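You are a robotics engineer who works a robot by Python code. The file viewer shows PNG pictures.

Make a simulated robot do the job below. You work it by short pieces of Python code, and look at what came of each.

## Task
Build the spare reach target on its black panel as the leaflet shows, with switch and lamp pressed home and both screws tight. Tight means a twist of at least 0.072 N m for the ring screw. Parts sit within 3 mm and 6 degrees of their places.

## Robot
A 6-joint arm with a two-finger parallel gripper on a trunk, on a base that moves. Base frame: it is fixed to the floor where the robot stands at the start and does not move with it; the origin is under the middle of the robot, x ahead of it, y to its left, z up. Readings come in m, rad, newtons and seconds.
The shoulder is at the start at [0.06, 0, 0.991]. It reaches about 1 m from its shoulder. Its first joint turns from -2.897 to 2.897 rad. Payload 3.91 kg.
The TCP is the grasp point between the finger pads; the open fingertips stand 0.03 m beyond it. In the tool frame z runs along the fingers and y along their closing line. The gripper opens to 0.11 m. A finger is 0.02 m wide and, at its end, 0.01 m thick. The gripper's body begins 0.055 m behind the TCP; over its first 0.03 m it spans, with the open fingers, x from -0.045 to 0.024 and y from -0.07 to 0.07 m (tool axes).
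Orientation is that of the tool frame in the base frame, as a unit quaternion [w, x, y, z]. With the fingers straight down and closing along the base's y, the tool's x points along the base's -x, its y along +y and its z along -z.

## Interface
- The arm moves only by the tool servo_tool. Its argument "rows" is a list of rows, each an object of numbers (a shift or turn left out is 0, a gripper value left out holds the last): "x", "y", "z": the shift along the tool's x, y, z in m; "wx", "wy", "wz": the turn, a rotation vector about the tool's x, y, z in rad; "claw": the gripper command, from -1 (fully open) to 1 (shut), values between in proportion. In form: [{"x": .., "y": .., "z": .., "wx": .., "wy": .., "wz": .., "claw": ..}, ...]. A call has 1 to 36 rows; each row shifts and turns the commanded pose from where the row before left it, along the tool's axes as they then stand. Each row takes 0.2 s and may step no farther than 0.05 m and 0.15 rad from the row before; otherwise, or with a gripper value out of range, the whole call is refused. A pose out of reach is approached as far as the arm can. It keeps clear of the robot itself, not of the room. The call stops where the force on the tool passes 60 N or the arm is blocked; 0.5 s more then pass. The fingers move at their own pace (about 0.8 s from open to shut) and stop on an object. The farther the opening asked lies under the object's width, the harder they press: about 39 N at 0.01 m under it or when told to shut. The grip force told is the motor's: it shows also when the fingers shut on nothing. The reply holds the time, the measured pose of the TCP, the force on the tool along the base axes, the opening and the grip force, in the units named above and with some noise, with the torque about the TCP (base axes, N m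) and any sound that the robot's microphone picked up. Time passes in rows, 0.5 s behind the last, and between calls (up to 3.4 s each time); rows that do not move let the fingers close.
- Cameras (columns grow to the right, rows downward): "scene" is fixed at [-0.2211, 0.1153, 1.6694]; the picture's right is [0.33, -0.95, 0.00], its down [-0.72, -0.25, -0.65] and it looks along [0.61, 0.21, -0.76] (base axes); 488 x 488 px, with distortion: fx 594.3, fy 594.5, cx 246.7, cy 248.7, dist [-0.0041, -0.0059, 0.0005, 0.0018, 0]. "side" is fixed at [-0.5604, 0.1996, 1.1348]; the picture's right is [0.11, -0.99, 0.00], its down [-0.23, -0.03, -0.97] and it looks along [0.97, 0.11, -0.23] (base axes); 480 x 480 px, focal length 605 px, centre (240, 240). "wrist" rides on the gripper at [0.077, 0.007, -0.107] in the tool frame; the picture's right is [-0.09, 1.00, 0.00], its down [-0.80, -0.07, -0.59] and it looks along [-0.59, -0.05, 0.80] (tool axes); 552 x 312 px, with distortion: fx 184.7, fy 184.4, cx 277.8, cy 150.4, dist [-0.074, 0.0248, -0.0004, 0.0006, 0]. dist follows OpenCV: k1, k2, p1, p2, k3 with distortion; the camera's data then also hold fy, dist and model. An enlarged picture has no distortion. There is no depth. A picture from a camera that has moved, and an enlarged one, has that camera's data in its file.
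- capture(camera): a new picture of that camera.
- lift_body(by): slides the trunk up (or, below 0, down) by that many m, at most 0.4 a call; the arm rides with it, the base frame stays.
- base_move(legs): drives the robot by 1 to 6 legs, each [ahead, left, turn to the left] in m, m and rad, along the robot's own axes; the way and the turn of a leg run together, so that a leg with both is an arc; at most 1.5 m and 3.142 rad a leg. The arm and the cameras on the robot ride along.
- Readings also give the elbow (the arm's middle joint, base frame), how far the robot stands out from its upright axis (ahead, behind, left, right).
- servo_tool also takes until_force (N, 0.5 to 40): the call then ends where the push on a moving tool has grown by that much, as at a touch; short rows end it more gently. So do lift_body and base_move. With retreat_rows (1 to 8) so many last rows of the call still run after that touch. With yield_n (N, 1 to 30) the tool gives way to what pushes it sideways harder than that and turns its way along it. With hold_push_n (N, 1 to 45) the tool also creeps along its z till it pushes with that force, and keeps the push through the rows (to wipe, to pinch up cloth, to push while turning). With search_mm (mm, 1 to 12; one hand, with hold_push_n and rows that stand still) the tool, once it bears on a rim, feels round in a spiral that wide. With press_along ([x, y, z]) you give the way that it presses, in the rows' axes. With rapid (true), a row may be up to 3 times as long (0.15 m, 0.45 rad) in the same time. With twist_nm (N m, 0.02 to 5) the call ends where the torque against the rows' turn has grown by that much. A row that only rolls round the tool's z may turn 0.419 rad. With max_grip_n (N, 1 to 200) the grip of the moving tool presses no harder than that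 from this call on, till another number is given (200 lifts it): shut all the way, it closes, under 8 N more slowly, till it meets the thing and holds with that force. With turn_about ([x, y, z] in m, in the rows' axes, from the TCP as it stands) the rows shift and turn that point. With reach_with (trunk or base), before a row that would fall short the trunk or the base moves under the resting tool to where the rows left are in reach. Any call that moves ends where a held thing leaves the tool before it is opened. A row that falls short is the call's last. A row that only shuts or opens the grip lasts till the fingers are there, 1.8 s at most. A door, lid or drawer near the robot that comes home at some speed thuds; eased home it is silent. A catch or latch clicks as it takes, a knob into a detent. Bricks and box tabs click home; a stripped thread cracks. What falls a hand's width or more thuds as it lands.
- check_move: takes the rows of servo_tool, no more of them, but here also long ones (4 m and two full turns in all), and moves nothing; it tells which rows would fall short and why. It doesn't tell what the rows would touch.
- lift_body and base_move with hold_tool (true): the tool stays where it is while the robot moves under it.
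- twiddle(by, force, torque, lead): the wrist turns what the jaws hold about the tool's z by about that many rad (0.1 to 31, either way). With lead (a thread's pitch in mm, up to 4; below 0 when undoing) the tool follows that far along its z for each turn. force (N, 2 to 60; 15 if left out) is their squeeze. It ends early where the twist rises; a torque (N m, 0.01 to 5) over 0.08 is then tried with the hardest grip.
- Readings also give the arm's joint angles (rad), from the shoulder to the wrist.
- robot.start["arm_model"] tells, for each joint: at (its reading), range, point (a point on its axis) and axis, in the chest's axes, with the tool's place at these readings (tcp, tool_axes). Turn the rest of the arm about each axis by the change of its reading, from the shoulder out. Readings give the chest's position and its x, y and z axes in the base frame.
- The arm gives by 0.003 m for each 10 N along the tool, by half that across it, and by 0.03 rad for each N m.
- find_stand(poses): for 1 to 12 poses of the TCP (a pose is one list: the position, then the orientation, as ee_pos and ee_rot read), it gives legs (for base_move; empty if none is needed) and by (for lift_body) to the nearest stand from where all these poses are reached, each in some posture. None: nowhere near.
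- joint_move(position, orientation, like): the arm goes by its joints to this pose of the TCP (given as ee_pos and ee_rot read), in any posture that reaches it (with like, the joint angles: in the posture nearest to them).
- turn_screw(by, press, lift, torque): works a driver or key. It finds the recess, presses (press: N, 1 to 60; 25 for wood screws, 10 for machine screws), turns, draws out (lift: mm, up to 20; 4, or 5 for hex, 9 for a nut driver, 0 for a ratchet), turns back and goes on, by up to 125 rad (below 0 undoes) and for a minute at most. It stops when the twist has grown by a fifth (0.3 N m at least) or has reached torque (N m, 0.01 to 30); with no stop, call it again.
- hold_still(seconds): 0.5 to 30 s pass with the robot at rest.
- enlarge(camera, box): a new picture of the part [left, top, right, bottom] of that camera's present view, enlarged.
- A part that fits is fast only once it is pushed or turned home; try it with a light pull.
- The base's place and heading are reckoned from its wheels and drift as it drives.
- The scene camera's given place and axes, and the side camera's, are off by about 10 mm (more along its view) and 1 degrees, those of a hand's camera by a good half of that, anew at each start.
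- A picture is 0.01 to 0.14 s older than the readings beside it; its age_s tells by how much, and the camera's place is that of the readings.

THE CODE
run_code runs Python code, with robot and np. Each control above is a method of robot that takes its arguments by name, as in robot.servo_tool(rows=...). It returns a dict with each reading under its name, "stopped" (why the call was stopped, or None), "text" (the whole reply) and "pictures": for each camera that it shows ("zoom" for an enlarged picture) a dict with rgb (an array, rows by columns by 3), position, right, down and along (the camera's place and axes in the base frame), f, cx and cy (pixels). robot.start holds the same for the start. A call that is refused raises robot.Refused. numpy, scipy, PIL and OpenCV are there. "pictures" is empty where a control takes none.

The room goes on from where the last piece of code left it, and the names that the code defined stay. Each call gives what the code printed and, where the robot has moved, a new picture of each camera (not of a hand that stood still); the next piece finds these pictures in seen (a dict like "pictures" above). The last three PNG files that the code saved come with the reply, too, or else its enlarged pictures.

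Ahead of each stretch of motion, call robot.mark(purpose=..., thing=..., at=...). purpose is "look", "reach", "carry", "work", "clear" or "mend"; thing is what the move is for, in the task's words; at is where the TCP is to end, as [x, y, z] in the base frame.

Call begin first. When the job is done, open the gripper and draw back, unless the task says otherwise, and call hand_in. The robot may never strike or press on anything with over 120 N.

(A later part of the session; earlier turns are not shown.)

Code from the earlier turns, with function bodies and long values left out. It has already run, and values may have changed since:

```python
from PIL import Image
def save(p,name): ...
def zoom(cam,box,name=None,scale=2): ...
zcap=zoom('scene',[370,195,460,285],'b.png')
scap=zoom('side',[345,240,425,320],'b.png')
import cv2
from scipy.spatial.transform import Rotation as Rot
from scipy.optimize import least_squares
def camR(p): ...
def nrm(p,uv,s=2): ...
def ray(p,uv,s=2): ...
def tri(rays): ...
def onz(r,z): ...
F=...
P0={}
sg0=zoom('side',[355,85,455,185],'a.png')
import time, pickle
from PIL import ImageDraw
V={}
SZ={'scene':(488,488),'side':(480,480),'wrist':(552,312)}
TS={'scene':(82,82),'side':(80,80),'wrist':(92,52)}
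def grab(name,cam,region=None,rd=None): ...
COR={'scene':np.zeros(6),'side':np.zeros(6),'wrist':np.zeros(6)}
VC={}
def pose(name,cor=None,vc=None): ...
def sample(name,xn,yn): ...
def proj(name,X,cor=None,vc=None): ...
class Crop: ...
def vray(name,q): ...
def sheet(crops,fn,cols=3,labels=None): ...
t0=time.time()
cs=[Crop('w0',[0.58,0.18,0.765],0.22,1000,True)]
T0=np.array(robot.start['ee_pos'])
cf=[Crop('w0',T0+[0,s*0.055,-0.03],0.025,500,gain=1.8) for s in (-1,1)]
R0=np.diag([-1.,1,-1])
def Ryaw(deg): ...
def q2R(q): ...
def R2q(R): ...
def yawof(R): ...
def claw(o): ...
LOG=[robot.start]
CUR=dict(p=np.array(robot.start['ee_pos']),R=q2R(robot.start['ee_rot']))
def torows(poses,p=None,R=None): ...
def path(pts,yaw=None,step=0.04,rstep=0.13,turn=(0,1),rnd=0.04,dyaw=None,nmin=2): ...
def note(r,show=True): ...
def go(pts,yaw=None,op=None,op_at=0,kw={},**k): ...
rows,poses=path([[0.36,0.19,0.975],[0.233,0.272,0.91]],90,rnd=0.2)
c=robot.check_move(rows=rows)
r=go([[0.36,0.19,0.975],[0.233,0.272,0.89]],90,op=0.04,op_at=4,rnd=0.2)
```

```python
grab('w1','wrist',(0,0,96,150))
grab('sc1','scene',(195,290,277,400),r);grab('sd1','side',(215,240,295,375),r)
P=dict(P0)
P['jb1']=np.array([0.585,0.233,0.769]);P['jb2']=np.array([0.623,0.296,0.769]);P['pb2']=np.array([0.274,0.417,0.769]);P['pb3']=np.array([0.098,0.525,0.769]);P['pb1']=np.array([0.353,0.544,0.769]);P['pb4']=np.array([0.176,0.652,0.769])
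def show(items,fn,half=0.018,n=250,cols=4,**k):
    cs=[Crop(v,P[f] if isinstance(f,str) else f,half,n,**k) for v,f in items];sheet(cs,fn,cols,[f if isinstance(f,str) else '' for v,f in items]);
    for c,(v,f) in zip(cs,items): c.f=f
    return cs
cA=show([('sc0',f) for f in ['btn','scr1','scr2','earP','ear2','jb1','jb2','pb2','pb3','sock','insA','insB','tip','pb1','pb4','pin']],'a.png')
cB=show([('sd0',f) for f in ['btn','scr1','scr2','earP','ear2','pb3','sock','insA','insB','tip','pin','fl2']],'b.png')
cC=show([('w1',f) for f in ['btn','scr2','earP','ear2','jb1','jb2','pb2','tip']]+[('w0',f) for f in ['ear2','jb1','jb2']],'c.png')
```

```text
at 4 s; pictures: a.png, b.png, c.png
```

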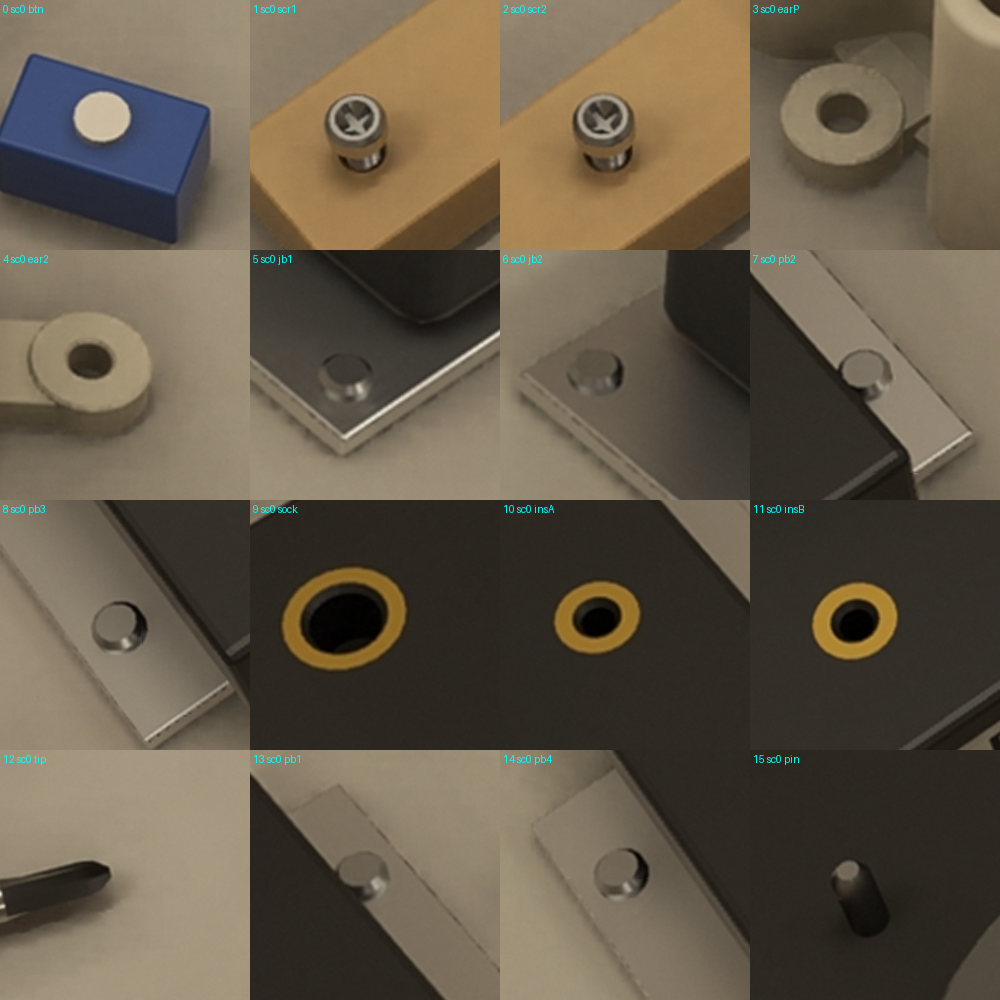

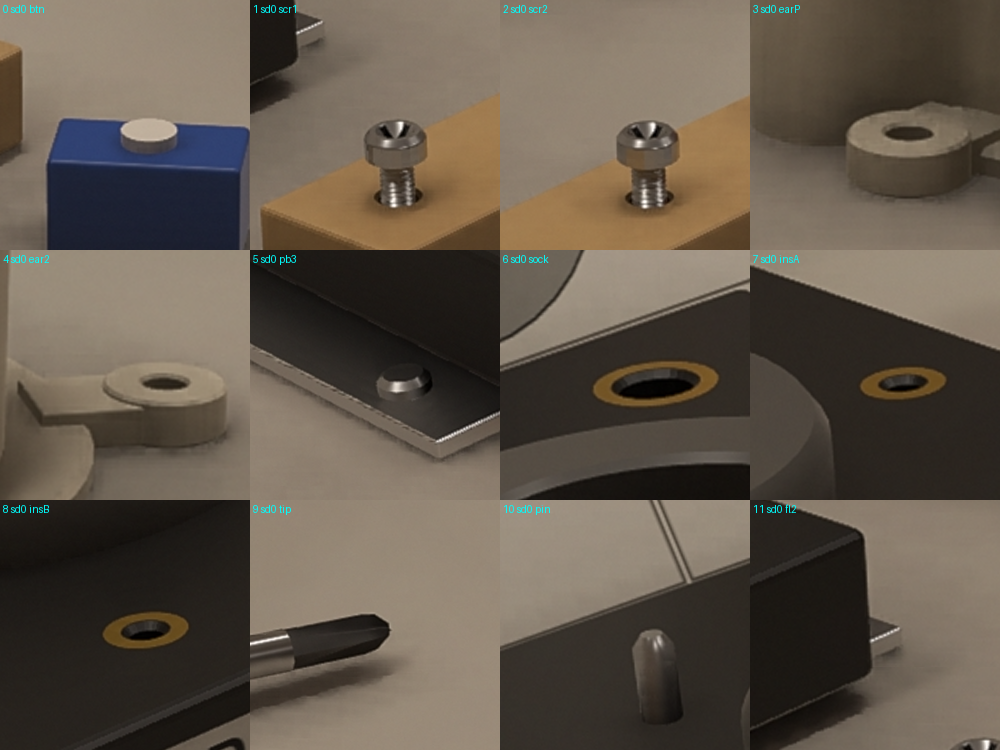

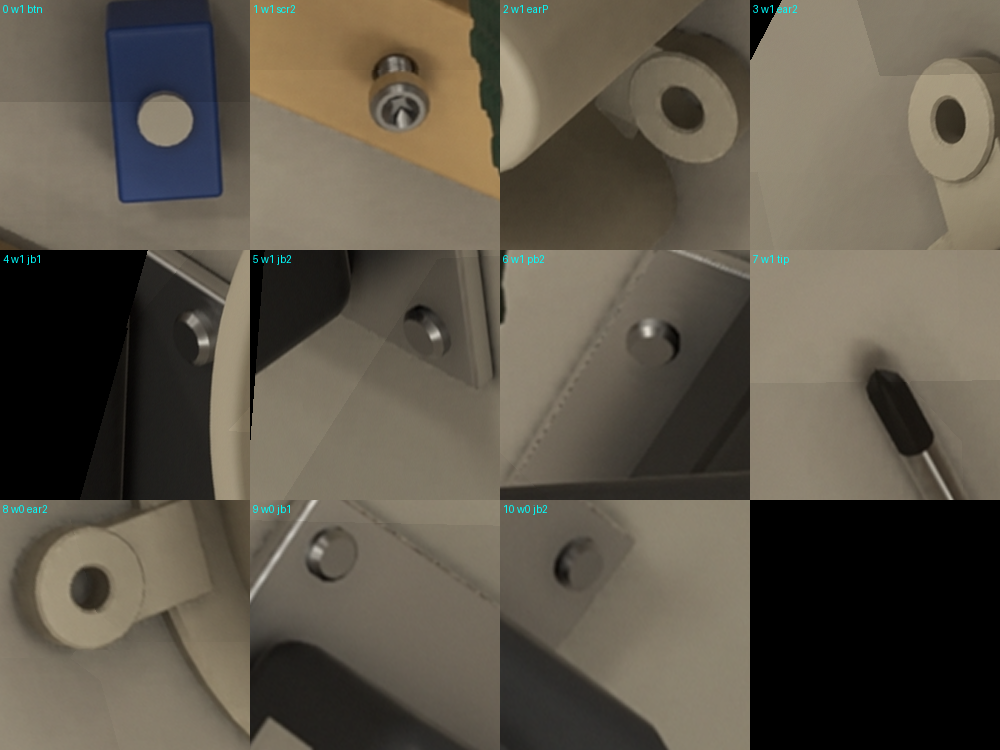

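```python
OBS={}
def rec(cs,pts,cols=4,sig=0.00025):
    for i,uv in pts.items():
        c=cs[i];s=uv[2] if len(uv)>2 else 1
        OBS[(c.name,c.f)]=(c.nr((uv[0]-(i%cols)*c.n,uv[1]-(i//cols)*c.n)),sig*s)
rec(cA,{0:(102.5,117),1:(355.5,118.5),2:(604,119),3:(842,113),4:(90.5,361),5:(346,373),6:(595,368),7:(864,370),8:(116,622),9:(344.5,618.5,.6),10:(597.5,617.5,.6),11:(855,621,.6),12:(112,874,1.5),13:(361,871),14:(618,868),15:(847,870)})
rec(cB,{0:(149,130),1:(395,131),2:(647,132),3:(908,133),4:(165,382),5:(403.5,373),6:(656,383.5,.6),7:(903.5,383,.6),8:(146,630,.6),9:(391,629,1.5),10:(652,634)})
rec(cC,{0:(165.5,119.5),1:(399.5,109),2:(683,108),3:(950,120),4:(187,339),5:(421,334),6:(650,348),7:(875,369,1.5),8:(90,588),9:(338,554),10:(585,565)})
for v,(z,uv) in {'sc0':(zcap,(664,371)),'sd0':(scap,(616,414))}.items(): OBS[(v,'orange')]=(nrm(z,uv)[:2],0.0005)
c=Crop('w0',[0.58,0.18,0.765],0.22,1000,True);OBS[('w0','orange')]=(c.nr((686,866)),0.0005)
T1=np.array(r['ee_pos']);R1=q2R(r['ee_rot'])
def tips(T,R,o): return np.array([T+R@[x,s*o/2,.03] for s in(-1,1) for x in(.01,-.01)])
cF=[Crop(v,T1+[0,0,-0.025],0.035,500,gain=1.8).cross(tips(T1,R1,.0401),(255,0,0)) for v in ('sc1','sd1','w1')]
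sheet(cF,'a.png',2)
cG=[Crop(v,T0+[0,0.055,-0.025],0.025,500,gain=1.8).cross(tips(T0,R0,.11),(255,0,0)) for v in ('sc0','sd0')]
sheet(cG,'b.png',2)
```

```text
at 4 s; pictures: a.png, b.png
```

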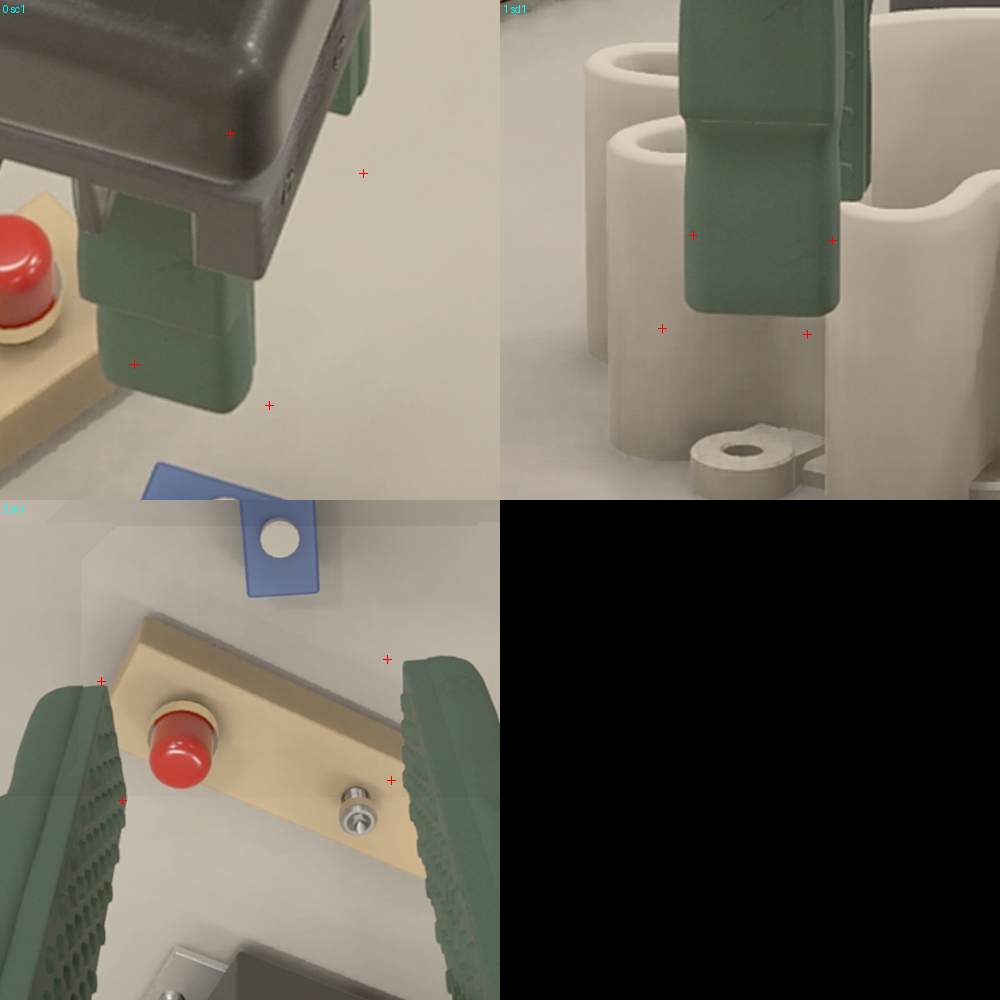

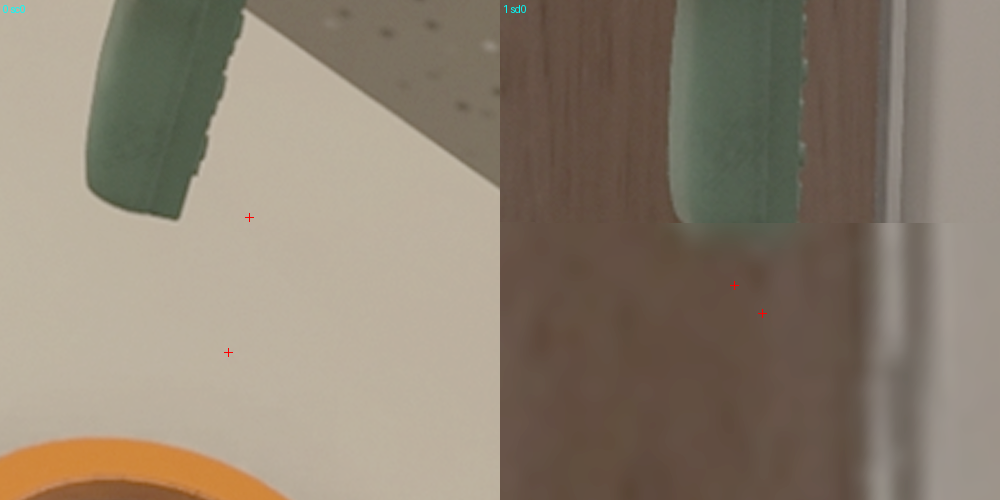

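```python
import re
def stop(name): return re.sub(r'^(sc|sd|w)','',name)
# finger corners: ('F',s,xs)
FO=[]
def frec(c,uv,s,xs,sig=0.0003): FO.append((c.name,c.nr(uv),s,xs,sig))
frec(cf[0],(225,178),-1,1);frec(cf[0],(272,341),-1,-1,0.0005);frec(cf[1],(253,174),1,1);frec(cf[1],(239,341),1,-1,0.0005)
frec(cF[2],(107,185),-1,1);frec(cF[2],(403,161),1,1)
frec(cG[0],(179,220),1,1,0.0004)
FO.append(('sd0',nrm(sg0,(438,922))[:2],1,1,0.0005))
frec(cF[1],(361,201),-1,1,0.0005)
frec(cF[0],(349,115),-1,1,0.0005)
ST={};MT=dict(p=np.array([0.077,0.007,-0.107]),R=R0.T@V['w0']['R']);MR0=MT['R'].copy();FP=np.array([0.0095,0.0003,0.03])
def pose(name,cor=None,vc=None):
    v=V[name]
    if v['cam']=='wrist':
        T,R=tool(stop(name));return R@MT['R'],T+R@MT['p']
    c=COR[v['cam']]
    return v['R']@Rot.from_rotvec(c[3:]).as_matrix(),v['p']+v['R']@c[:3]
NM=dict(p=np.array([0.077,0.007,-0.107]),R=MR0.copy())
def tool_raw(k):
    v=V['w'+k];Ra=q2R(v['rd']['ee_rot']);Rb=v['R']@NM['R'].T
    return (np.array(v['rd']['ee_pos']),Ra),(v['p']-Rb@NM['p'],Rb)
def tool(k):
    if k in ST: return ST[k]
    (Ta,Ra),(Tb,Rb)=tool_raw(k);return (Ta+Tb)/2,Rb
def rv(w): return cv2.Rodrigues(np.asarray(w,float))[0]
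def vr(R): return cv2.Rodrigues(R)[0][:,0] if np.trace(R)<2.999 else np.array([R[2,1]-R[1,2],R[0,2]-R[2,0],R[1,0]-R[0,1]])/2
LEVEL=[['sock','insA','insB'],['pb1','pb2','pb3','pb4'],['jb1','jb2'],['earP','ear2'],['scr1','scr2']]
SIG=dict(ee=0.0005,cam=0.0005,eer=0.002,camr=0.001)
def BA(verbose=True):
    stops=[stop(n) for n in V if V[n]['cam']=='wrist'];feats=sorted({f for v,f in OBS})
    base={k:(np.array(V['w'+k]['rd']['ee_pos']),q2R(V['w'+k]['rd']['ee_rot'])) for k in stops}
    x0=np.r_[np.zeros(24),FP,np.zeros(6*len(stops)),np.concatenate([P[f] for f in feats])]
    def unpack(x):
        COR['scene']=x[:6];COR['side']=x[6:12]
        MT['p']=np.array([0.077,0.007,-0.107])+x[12:15];MT['R']=MR0@rv(x[15:18])
        NM['p']=np.array([0.077,0.007,-0.107])+x[18:21];NM['R']=MR0@rv(x[21:24]);FP[:]=x[24:27]
        for i,k in enumerate(stops):
            d=x[27+6*i:33+6*i];ST[k]=(base[k][0]+d[:3],rv(d[3:])@base[k][1])
        o=27+6*len(stops)
        for i,f in enumerate(feats): P[f]=x[o+3*i:o+3*i+3].copy()
    def res(x,rep=False):
        unpack(x);out=[x[:3]/[.01,.01,.02],x[3:6]/.017,x[6:9]/[.01,.01,.02],x[9:12]/.017,x[12:15]/.005,x[15:18]/.008,x[18:21]/.0006,x[21:24]/.003,(FP-[.0095,.0003,.03])/[.0007,.0007,.0007]]
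        ps={n:pose(n) for n in V}
        for k in stops:
            T,R=ST[k];v=V['w'+k];Rb=v['R']@NM['R'].T;Tb=v['p']-Rb@NM['p'];Ta,Ra=base[k]
            e=[(T-Ta),vr(R@Ra.T),(T-Tb),vr(R@Rb.T)]
            out+=[e[0]/SIG['ee'],e[1]/SIG['eer'],e[2]/SIG['cam'],e[3]/SIG['camr']]
            if rep: print('stop',k,T,round(yawof(R),2),*[np.round(a*1000,1) for a in e])
        for (v,f),(q,s) in OBS.items():
            R,p=ps[v];c=(P[f]-p)@R;d=np.array([q[0],q[1],1]);e=(c/np.linalg.norm(c)-d/np.linalg.norm(d))*np.linalg.norm(c);out.append(e/s)
            if rep and np.linalg.norm(e)>rep*s: print(v,f,np.round(e*1000,2))
        for v,q,s,xs,sg in FO:
            T,Rt=ST[stop(v)];X=T+Rt@[xs*FP[0],s*(V['w'+stop(v)]['rd']['opening']/2+FP[1]),FP[2]]
            R,p=ps[v];c=(X-p)@R;e=c[:2]-q*c[2];out.append(e/sg)
            if rep and np.linalg.norm(e)>rep*sg: print(v,'F',s,xs,np.round(e*1000,2))
        for g in LEVEL:
            z=np.array([P[f][2] for f in g if f in feats]);out.append((z-z.mean())/0.0002)
        out.append((x[27+6*len(stops):]-x0[27+6*len(stops):])/0.1)
        return np.concatenate(out)
    s=least_squares(res,x0,x_scale=0.001,loss='soft_l1',f_scale=2);unpack(s.x)
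    if verbose:
        res(s.x,0.8);C=np.sqrt(np.diag(np.linalg.inv(s.jac.T@s.jac)))
        print('cost',s.cost,'scene',COR['scene'],'side',COR['side'],'\nmount',s.x[12:18],C[12:18],'nom',s.x[18:24],'FP',FP)
        o=27+6*len(stops)
        for i,f in enumerate(feats): print(f,P[f],np.round(C[o+3*i:o+3*i+3]*1000,2))
BA()
```

```text
stop 0 [ 0.5094 -0.0124  1.0157] 0.01 [ 0.  -0.5 -0.4] [-0.2 -0.3  0.1] [-0.1  0.4  0.3] [ 0.1  0.1 -0.2]
stop 1 [0.2324 0.2715 0.8904] 89.7 [-0.4 -0.5  0.1] [ 0.5 -0.   0.4] [0.5 0.6 0. ] [-0.1 -0.1  0.2]
cost 8.008439499518989 scene [ 0.003   0.0024  0.0046 -0.006   0.0019  0.0165] side [ 0.0007  0.0037 -0.0003 -0.002  -0.0045  0.0058] 
mount [ 0.0024 -0.0009 -0.0012  0.0042  0.0027  0.0007] [0.0006 0.0003 0.0008 0.0027 0.002  0.0017] nom [0.0008 0.0001 0.0004 0.0004 0.0001 0.0004] FP [0.0097 0.0009 0.03  ]
btn [0.2281 0.2727 0.7776] [0.51 0.63 1.05]
ear2 [0.4762 0.1804 0.7664] [0.71 0.6  1.07]
earP [0.3984 0.293  0.7664] [0.71 0.74 1.07]
insA [0.2876 0.4917 0.7856] [0.85 1.22 1.16]
insB [0.1601 0.4806 0.7857] [0.85 1.18 1.16]
jb1 [0.572  0.2286 0.7666] [0.95 0.81 1.15]
jb2 [0.6117 0.2908 0.7665] [1.1  0.98 1.15]
orange [0.6547 0.019  0.7722] [1.51 0.81 1.44]
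pb1 [0.3513 0.5406 0.7649] [0.99 1.43 1.26]
pb2 [0.271  0.4147 0.7649] [0.69 1.01 1.24]
pb3 [0.0976 0.5253 0.7649] [0.99 1.37 1.24]
pb4 [0.1781 0.6514 0.7649] [1.11 1.83 1.26]
pin [0.2338 0.5955 0.7984] [1.06 1.59 1.28]
scr1 [0.1765 0.3653 0.7858] [0.7  0.86 1.07]
scr2 [0.2151 0.3405 0.7858] [0.58 0.78 1.06]
sock [0.3165 0.5661 0.7856] [0.99 1.48 1.2 ]
tip [0.073  0.3578 0.765 ] [0.82 0.92 1.17]
at 4 s; pictures: none, as the robot has not moved
```

```python
for k,(a,ua,b,ub) in F.items():
    X,e=tri([vray('sc0',nrm(a,ua)),vray('sd0',nrm(b,ub))])
    if k not in {f for v,f in OBS}: P[k]=X;print(k,X,np.round(e[0]*2000,1))
cS=[Crop(v,[0.2281,0.2727,0.7755],0.025,500,True,gain=1.3) for v in ('sc0','w1')]+[Crop('sd0',[0.2281,0.2727,0.77],0.025,500,gain=1.3)]
sheet(cS,'a.png',2)
cP=[Crop('sc0',[0.2245,0.533,0.7856],0.05,1000,True,gain=2.2)];sheet(cP,'b.png')
cQ=[Crop('sd0',[0.2245,0.533,0.7856],0.05,1000,gain=2.2)];sheet(cQ,'c.png')
```

```text
pc1 [0.3581 0.5681 0.7841] 0.1
pc2 [0.2485 0.3969 0.785 ] 0.1
pc3 [0.0911 0.498  0.7849] 0.6
fl3 [0.0832 0.514  0.7615] 0.6
fl2 [0.2668 0.3965 0.7621] 0.0
lamp [0.2535 0.3158 0.7958] 0.1
rk1 [0.1712 0.3844 0.7748] 0.0
rk2 [0.1572 0.3615 0.7748] 0.1
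rk3 [0.2615 0.2949 0.7751] 0.0
rk2b [0.1569 0.3616 0.7602] 0.1
sw1 [0.2359 0.2862 0.7753] 0.1
sw2 [0.2358 0.2589 0.7754] 0.3
sw3 [0.2211 0.2589 0.7752] 0.4
sw4 [0.2217 0.2867 0.7746] 0.0
sw3b [0.2209 0.2591 0.76  ] 0.3
cap [0.5856 0.0683 0.7804] 0.3
neck [0.014  0.4407 0.7718] 0.7
at 4 s; pictures: a.png, b.png, c.png
```

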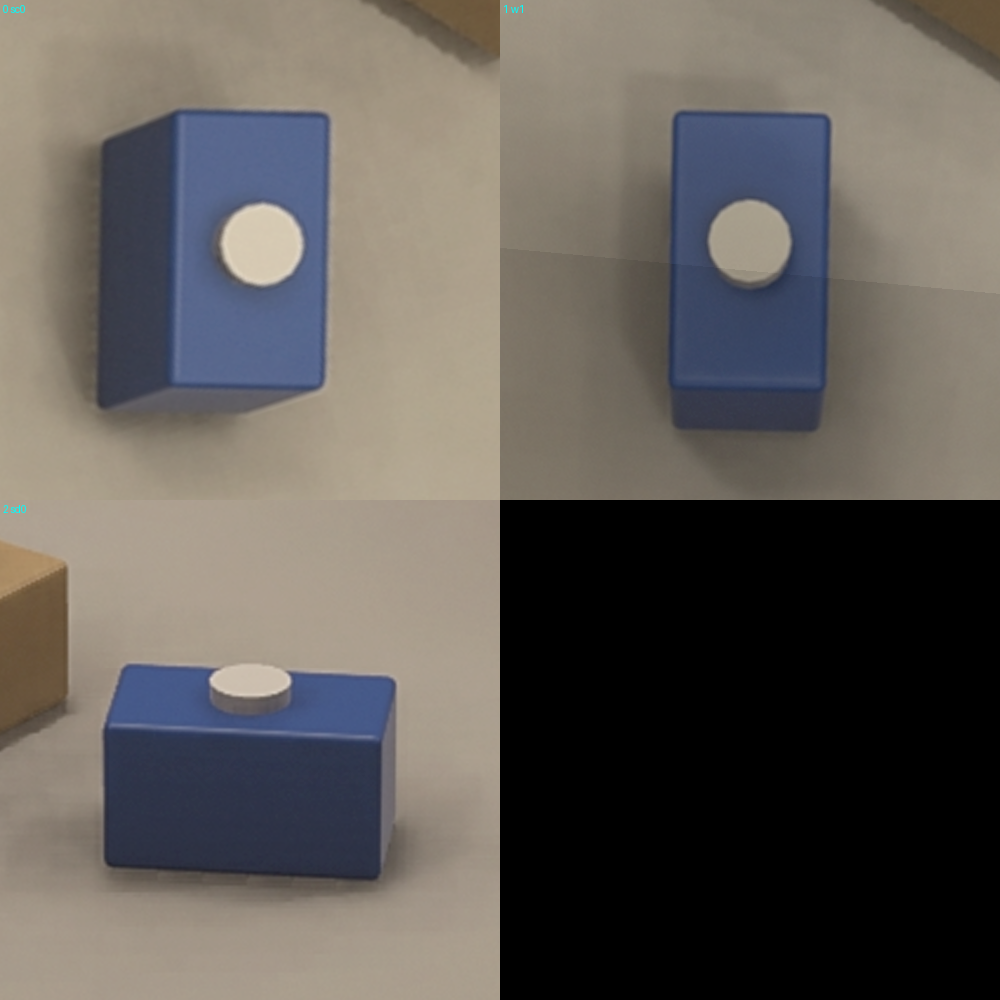

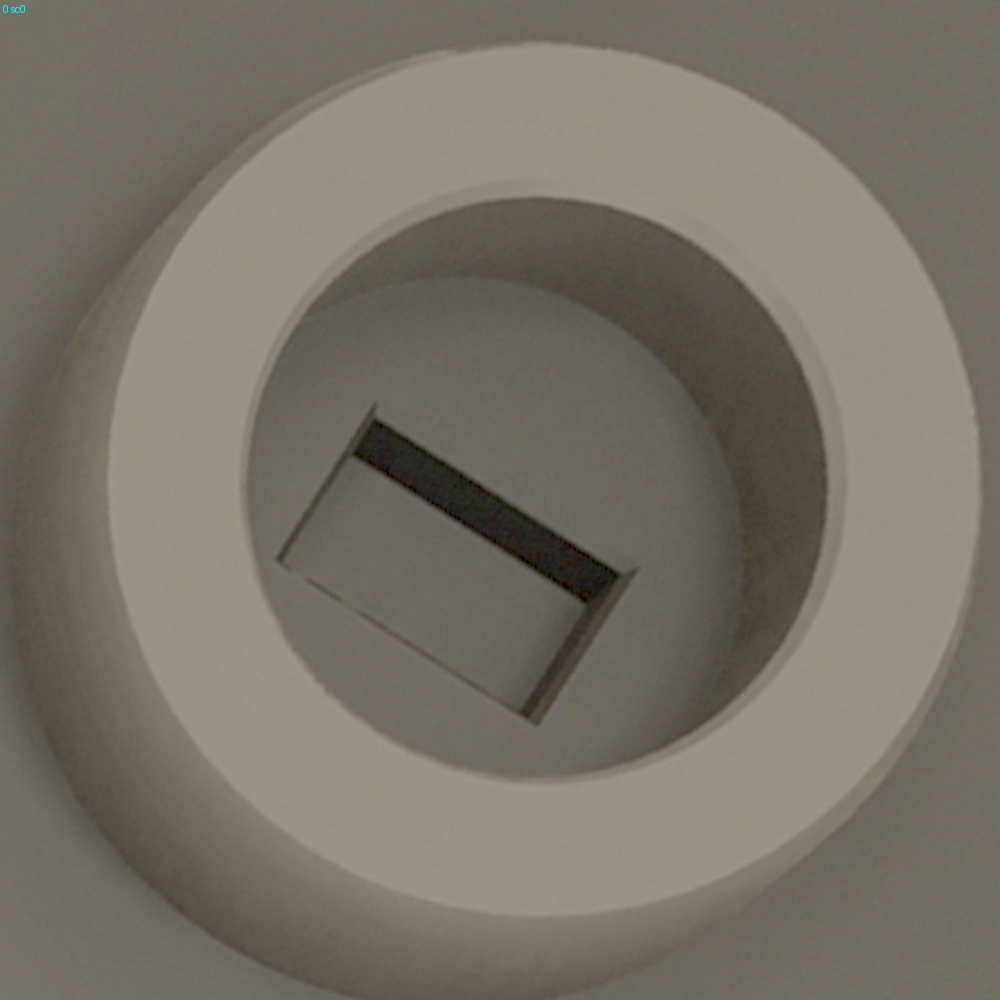

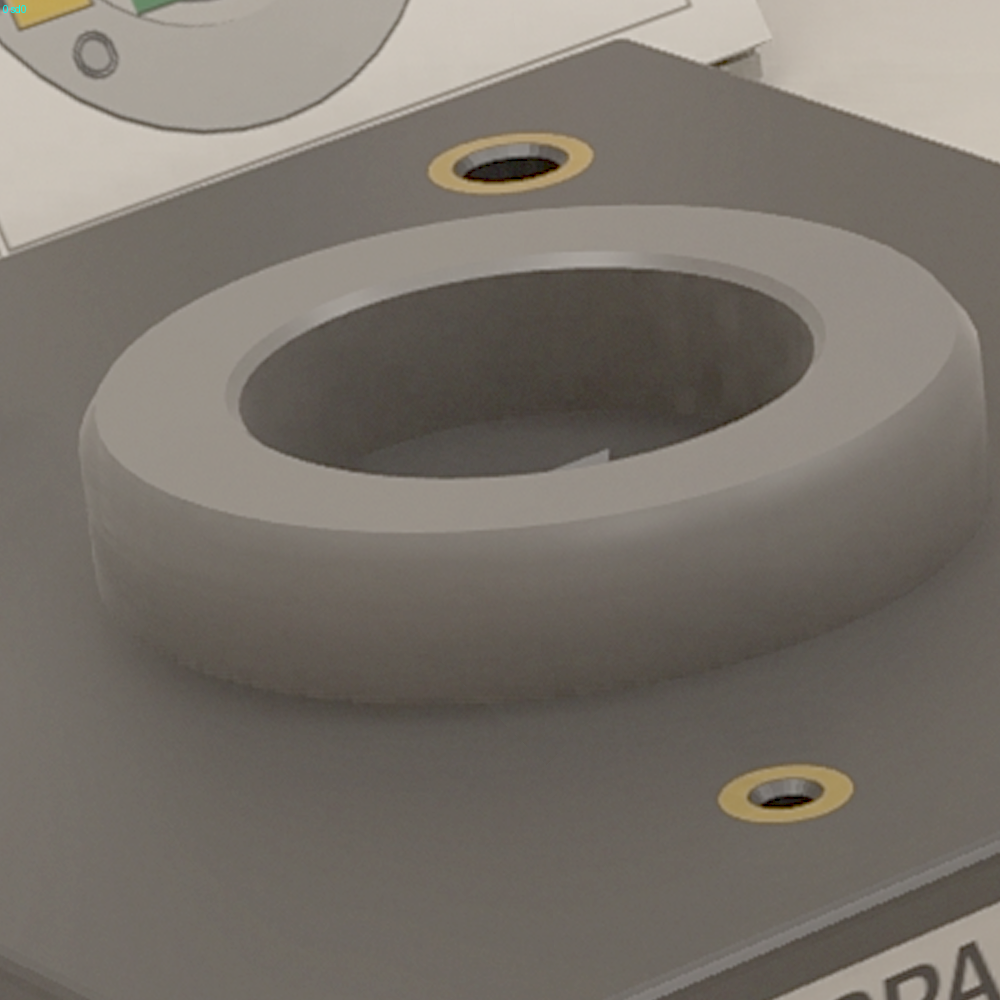

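```python
X,e=tri([cP[0].ray((544,480)),cQ[0].ray((527,364))]);print('collar top',X,e);P['col']=X
X,e=tri([cP[0].ray((639,567)),cQ[0].ray((608,449))]);print('pocket corner',X,e)
pk=[onz(cP[0].ray(u),0.7856) for u in [(377,402),(639,567),(537,726),(275,559)]];print(np.array(pk),np.mean(pk,0))
d=P['pb2']-P['pb3']+P['pb1']-P['pb4'];print(np.degrees(np.arctan2(d[1],d[0])))
def setcur(k): CUR.update(p=tool(k)[0].copy(),R=tool(k)[1].copy())
setcur('1')
r=go([[0.2281,0.2727,0.84],[0.2281,0.2727,0.7995]],89.15,op=0.027,step=0.03,turn=(0,.6))
def around(name,X,half=0.03):
    R,p=pose(name);f=V[name]['full'];c=(np.array(X)-p)@R;u=c[0]/c[2]*f['f']+f['cx'];v=c[1]/c[2]*f['f']+f['cy'];h=max(half/c[2]*f['f'],40 if V[name]['cam']=='side' else 41)
    return (int(u-h),int(v-h),int(u-h)+int(2*h),int(v-h)+int(2*h))
def snap(k,r,X=None,half=0.03,wr=(186,40,366,185)):
    X=np.array(r['ee_pos'])+[0,0,-0.025] if X is None else X
    grab('w'+k,'wrist',wr,r);grab('sc'+k,'scene',around('sc0',X,half),r);grab('sd'+k,'side',around('sd0',X,half),r)
def addz(name,fs):
    f=V[name]['full'];ok=[]
    for n in fs:
        R,p=pose(name);c=(P[n]-p)@R
        if c[2]<=0: continue
        q=c[:2]/c[2];r2=q@q;k=f.get('dist',[0,0]);g=1+k[0]*r2+k[1]*r2*r2;u,v=q*g*f['f']+[f['cx'],f['cy']]
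        cam=V[name]['cam'];W,H=SZ[cam];tw,th=TS[cam]
        if 3<u<W-3 and 3<v<H-3 and not(cam=='wrist' and v>190-(u-140)*0.045 and 130<u<435):
            grab(name,cam,(int(u-tw/2),int(v-th/2),int(u-tw/2)+tw,int(v-th/2)+th));ok.append(n)
    return ok
snap('2',r)
ok=addz('w2',['btn','scr1','scr2','earP','ear2','tip']);print(ok)
cA=show([('w2',f) for f in ok],'a.png',half=0.012)
T,R=tool('2');print(tool_raw('2')[0][0],tool_raw('2')[1][0],yawof(R))
cF=[Crop(v,T+[0,0,-0.028],0.03,500,gain=1.6).cross(tips(T,R,r['opening']+2*FP[1]),(255,0,0)) for v in ('sc2','sd2','w2')]
sheet(cF,'b.png',2)
```

```text
collar top [0.2205 0.5269 0.8022] [np.float64(0.0001578173963451907), np.float64(0.00015781739634520436)]
pocket corner [0.2384 0.5264 0.7856] [np.float64(8.423986767834994e-05), np.float64(8.423986767824282e-05)]
[[0.2122 0.5428 0.7856]
 [0.2384 0.5263 0.7856]
 [0.2282 0.5104 0.7856]
 [0.202  0.5271 0.7856]] [0.2202 0.5266 0.7856]
-32.56534087596349
t: 5.6 | ee_pos: [0.2283, 0.2718, 0.8064] | ee_rot: [-0.002, -0.703, 0.711, 0.002] | ft_force: [1.0, -2.7, 23.0] | ft_torque: [-0.08, 0.35, 0.03] | opening: 0.0273 | grasp_force: 0.1 | joint angles: [-1.22, 0.654, 0.0, 2.093, 0.014, 0.396, -0.351] | joints allow a turn about the tool's z of: [3.316, -2.618] | robot x, y, heading: [0.0007, 0.0015, 0.001] | chest position: [-0.0004, -0.0006, 0.9916]
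rows 6 cmd [0.2281 0.2727 0.7995] err mm [ 0.2 -0.9  6.9] rot err [0.     0.0057 0.0035]
['btn', 'earP', 'tip']
[0.2283 0.2718 0.8064] [0.2267 0.272  0.8061] 89.17667954071638
at 6 s; pictures: scene, wrist, side, a.png, b.png
```

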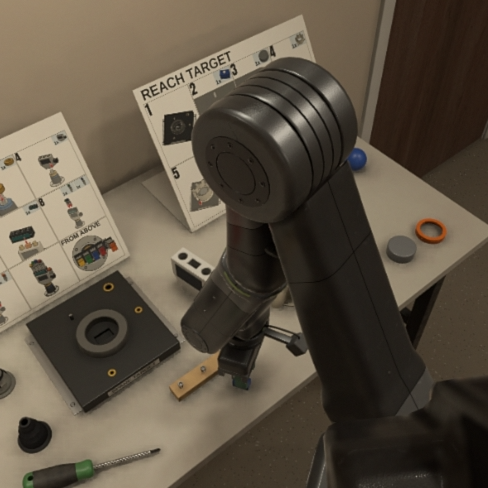

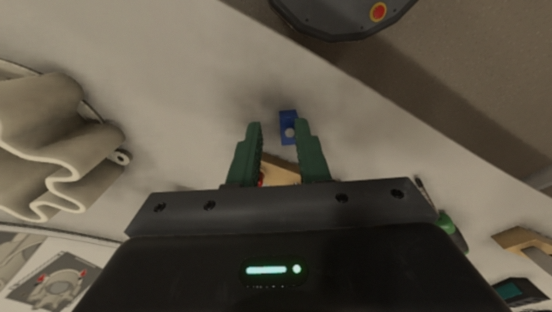

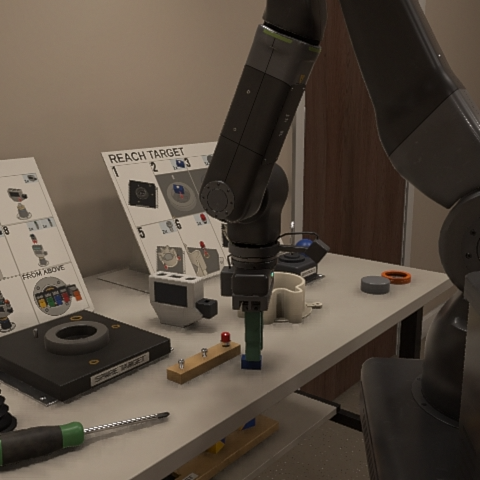

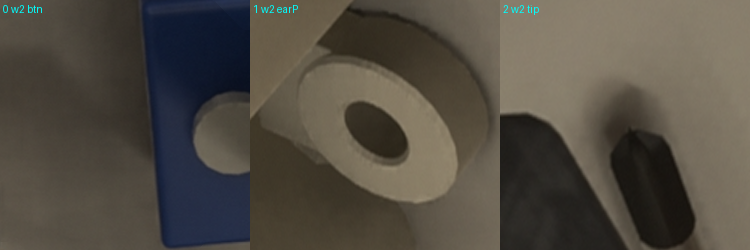

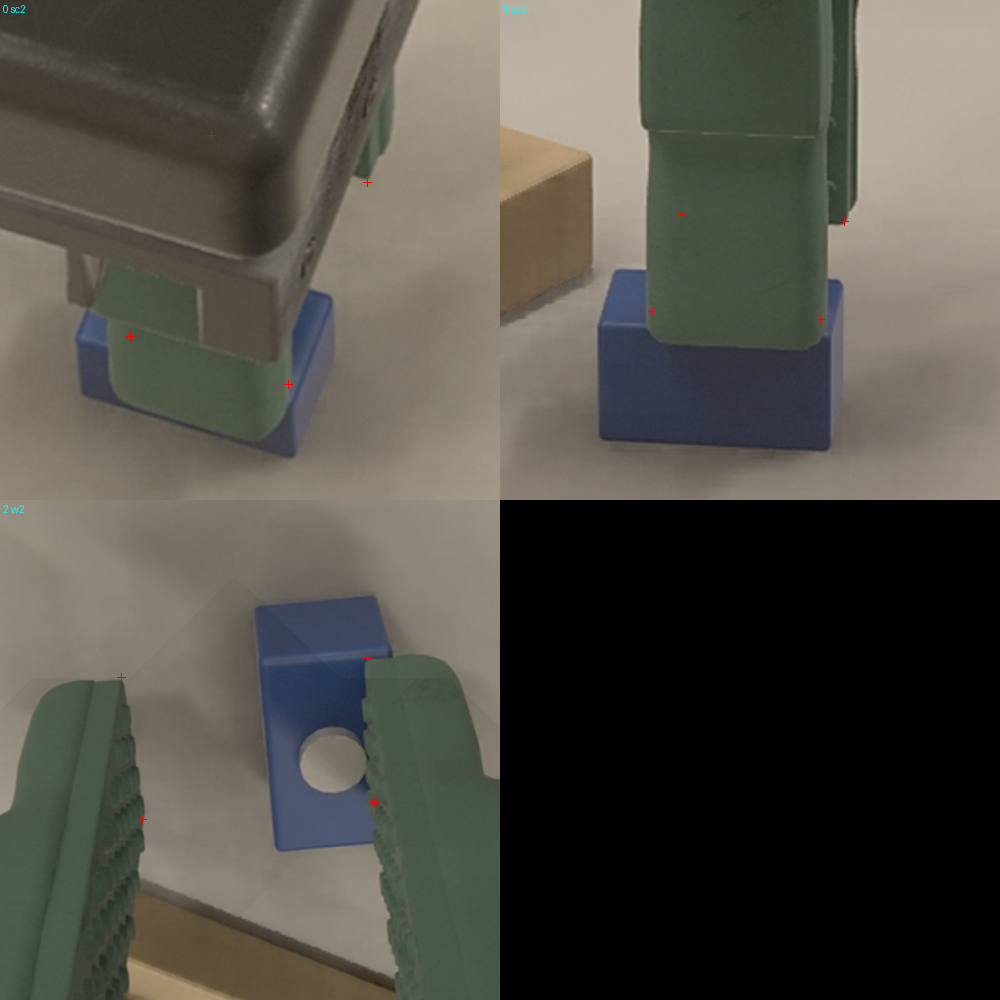

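```python
cS=[Crop(v,[0.2281,0.2727,0.7755],0.033,330,True,gain=1.3) for v in ('sc0','sc1','sc2','w1','w1','w2')]+[Crop(v,[0.2281,0.2727,0.77],0.033,330,gain=1.3) for v in ('sd0','sd1','sd2')]
sheet(cS,'a.png',3)
sav=dict(CUR);setcur('1');rows,poses=path([[0.2281,0.2727,0.84],[0.2281,0.2727,0.7995]],89.15,step=0.03,turn=(0,.6));CUR.update(sav)
for a,b in zip(rows,poses): print(np.array(list(a.values())),b[0])
print(r['text'])
```

```text
[-0.0002  0.0006  0.0072 -0.0002  0.0002  0.0013] [0.2318 0.2717 0.8832]
[-0.0004  0.0015  0.0175 -0.0005  0.0006  0.0031] [0.2303 0.2721 0.8656]
[-0.0004  0.0016  0.0227 -0.0006  0.0008  0.004 ] [0.2287 0.2725 0.8429]
[-0.0002  0.0006  0.0227 -0.0002  0.0002  0.0012] [0.2281 0.2727 0.8202]
[-0.      0.      0.0155  0.      0.      0.    ] [0.2281 0.2727 0.8047]
[0.     0.     0.0052 0.     0.     0.    ] [0.2281 0.2727 0.7995]
t: 5.6
ee_pos: [0.2283, 0.2718, 0.8064]
ee_rot: [-0.002, -0.703, 0.711, 0.002]
ft_force: [1.0, -2.7, 23.0]
ft_torque: [-0.08, 0.35, 0.03]
opening: 0.0273
grasp_force: 0.1
joint angles: [-1.22, 0.654, 0.0, 2.093, 0.014, 0.396, -0.351]
elbow: [0.1362, 0.2101, 1.3622]
joints allow a turn about the tool's z of: [3.316, -2.618]
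trunk travel left (down, up): [-0.406, 0.134]
robot x, y, heading: [0.0007, 0.0015, 0.001]
stands out: [0.284, 0.28, 0.352, 0.28]
chest position: [-0.0004, -0.0006, 0.9916]
chest axes: [[1.0, -0.0001, 0.0004], [0.0001, 1.0, -0.0004], [-0.0004, 0.0004, 1.0]]
at 6 s; pictures: a.png
```

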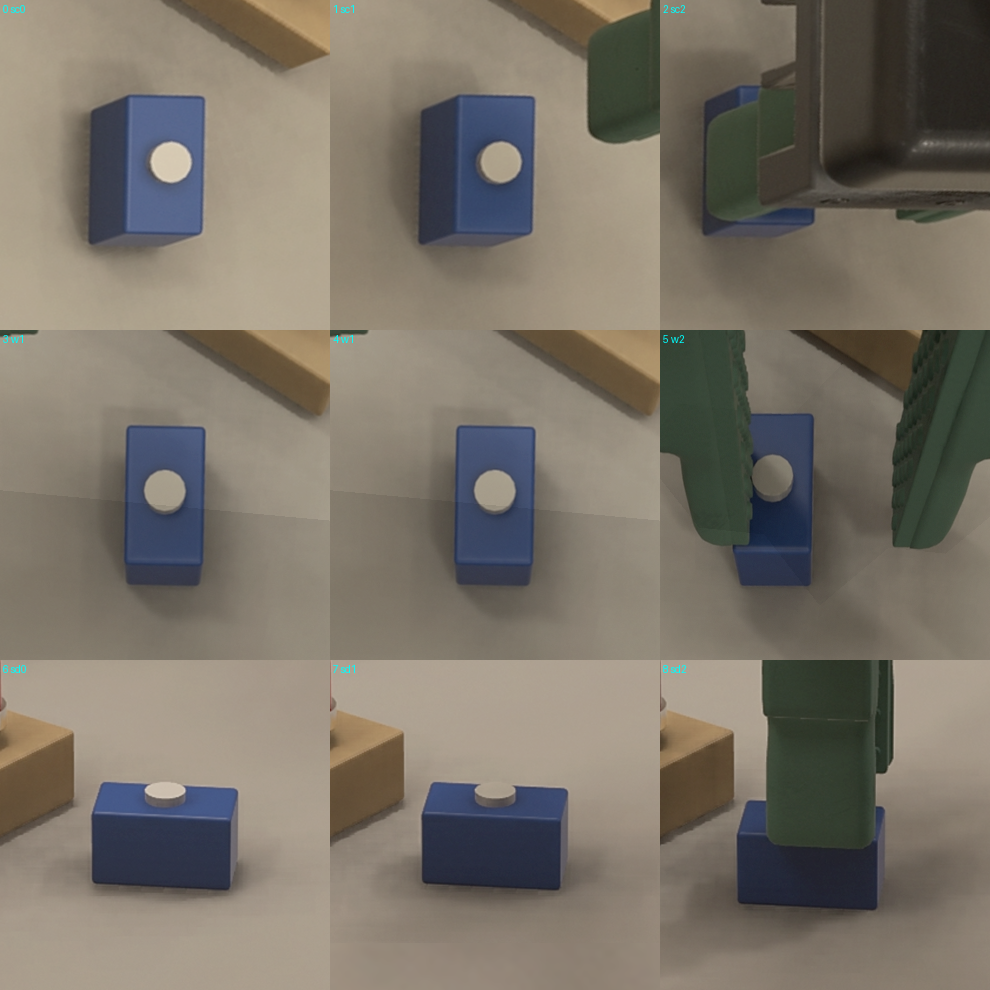

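```python
rec(cA,{1:(377,133),2:(630,128,1.5)})
frec(cF[2],(123,180),-1,1);frec(cF[2],(365,160),1,1);frec(cF[0],(368,179),-1,1,0.0005);frec(cF[1],(345,224),-1,1,0.0005)
BA(False);print(tool('2')[0])
SW=onz(cF[2].ray((332,264)),P['btn'][2]);print(SW)
setcur('2')
robot.mark(purpose='mend',thing='switch',at=[float(SW[0]),float(SW[1]),0.80])
T=CUR['p'].copy()
poses=[(T+[0,0,0.007],CUR['R']),(T+[0,0,0.012],Ryaw(89.15)),(np.array([(T[0]+SW[0])/2,(T[1]+SW[1])/2,T[2]+0.013]),Ryaw(89.15)),(np.array([SW[0],SW[1],T[2]+0.012]),Ryaw(89.15))]
rows=torows(poses);rows[2]['claw']=claw(0.034)
r=note(robot.servo_tool(rows=rows))
snap('3',r)
ok=addz('w3',['earP','tip']);cA=show([('w3',f) for f in ok],'a.png',half=0.012)
T,R=tool('3');print(tool_raw('3')[0][0],tool_raw('3')[1][0],yawof(R))
cF=[Crop(v,T+[0,0,-0.028],0.03,500,gain=1.6).cross(tips(T,R,r['opening']+2*FP[1]),(255,0,0)).cross(SW) for v in ('sc3','sd3','w3')]+[Crop('w3',[SW[0],SW[1],0.7755],0.025,500,True)]
sheet(cF,'b.png',2)
```

```text
[0.2279 0.2717 0.8061]
[0.2182 0.2748 0.7778]
t: 7.1 | ee_pos: [0.2182, 0.2752, 0.8114] | ee_rot: [0.001, -0.702, 0.712, -0.001] | ft_force: [-0.2, -0.2, -0.2] | ft_torque: [-0.02, -0.04, -0.03] | opening: 0.0342 | grasp_force: 0.0 | joint angles: [-1.257, 0.63, 0.0, 2.107, -0.009, 0.401, -0.293] | joints allow a turn about the tool's z of: [3.316, -2.618] | robot x, y, heading: [0.0007, 0.0015, 0.001] | chest position: [0.0, 0.0002, 0.9911]
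[0.2182 0.2752 0.8114] [0.2185 0.2754 0.8123] 89.22034165394531
at 7 s; pictures: scene, wrist, side, a.png, b.png
```

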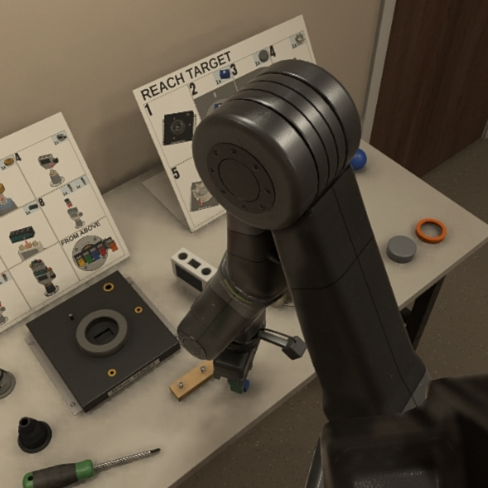

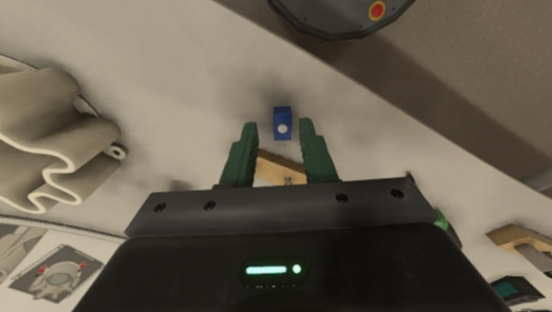

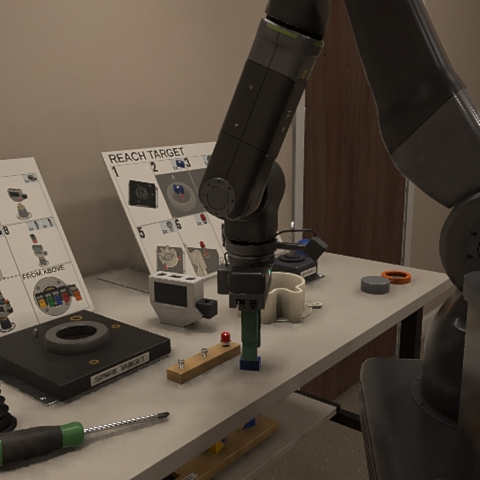

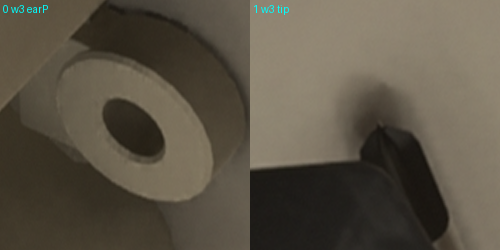

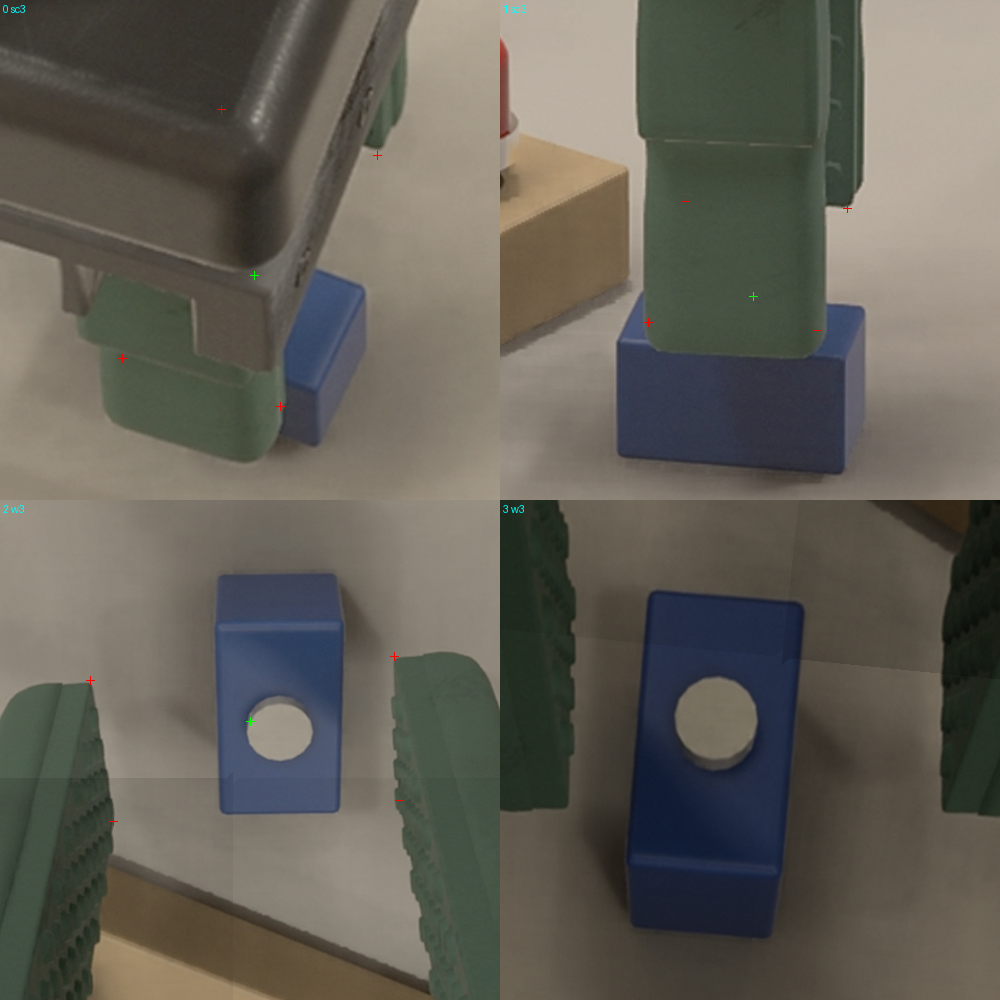

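```python
rec(cA,{0:(134,130),1:(379,124,1.5)})
frec(cF[2],(91,183),-1,1);frec(cF[2],(394,157),1,1);frec(cF[0],(381,149),-1,1,0.0005);frec(cF[1],(351,207),-1,1,0.0005)
BA(False);print(tool('3')[0])
SW=onz(cF[2].ray((280,231)),P['btn'][2]);print(SW)
setcur('3');CUR['R']=Ryaw(yawof(CUR['R']))
robot.mark(purpose='reach',thing='switch',at=[float(SW[0]),float(SW[1]),0.7995])
r=go([[SW[0],SW[1],0.806],[SW[0],SW[1],0.7995]],85.4,step=0.005,kw=dict(until_force=5),turn=(0,.7))
def grip(o,n=1,**kw): return note(robot.servo_tool(rows=[dict(claw=claw(o))]+[{}]*(n-1),**kw))
if not r['stopped']:
    r=grip(0)
snap('4',r)
ok=addz('w4',['earP']);cA=show([('w4',f) for f in ok],'a.png',half=0.012)
T,R=tool('4');print(tool_raw('4')[0][0],tool_raw('4')[1][0],yawof(R))
cF=[Crop(v,T+[0,0,-0.028],0.03,500,gain=1.6).cross(tips(T,R,r['opening']+2*FP[1]),(255,0,0)).cross(SW) for v in ('sc4','sd4','w4')]+[Crop('w4',[SW[0],SW[1],0.7755],0.025,500,True,gain=1.6)]
sheet(cF,'b.png',2)
```

```text
[0.2186 0.275  0.8118]
[0.215  0.2763 0.7776]
t: 8.4 | ee_pos: [0.2138, 0.2772, 0.7986] | ee_rot: [0.0, -0.679, 0.734, -0.003] | ft_force: [-0.3, 0.4, -0.7] | ft_torque: [0.05, -0.01, 0.01] | opening: 0.0342 | grasp_force: 0.0 | joint angles: [-1.272, 0.67, 0.0, 2.11, -0.014, 0.361, -0.209] | joints allow a turn about the tool's z of: [3.142, -2.793] | robot x, y, heading: [0.0007, 0.0015, 0.001] | chest position: [0.0, 0.0003, 0.9911]
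rows 5 cmd [0.215  0.2763 0.7995] err mm [-1.1725  0.8773 -0.9   ] rot err [-0.0044 -0.0041  0.0025]
t: 9.4 | ee_pos: [0.214, 0.2775, 0.7992] | ee_rot: [0.0, -0.679, 0.734, -0.003] | ft_force: [0.8, -0.1, -0.3] | mean force: [0.06, 0.36, 0.1] | ft_torque: [0.02, 0.01, 0.0] | opening: 0.0148 | grasp_force: 38.7 | joint angles: [-1.274, 0.672, 0.0, 2.108, -0.014, 0.363, -0.208] | joints allow a turn about the tool's z of: [3.142, -2.793] | robot x, y, heading: [0.0007, 0.0015, 0.001] | chest position: [0.0, 0.0003, 0.9911]
[0.214  0.2775 0.7992] [0.2149 0.2781 0.7985] 85.6272427718013
at 9 s; pictures: scene, wrist, side, a.png, b.png
```

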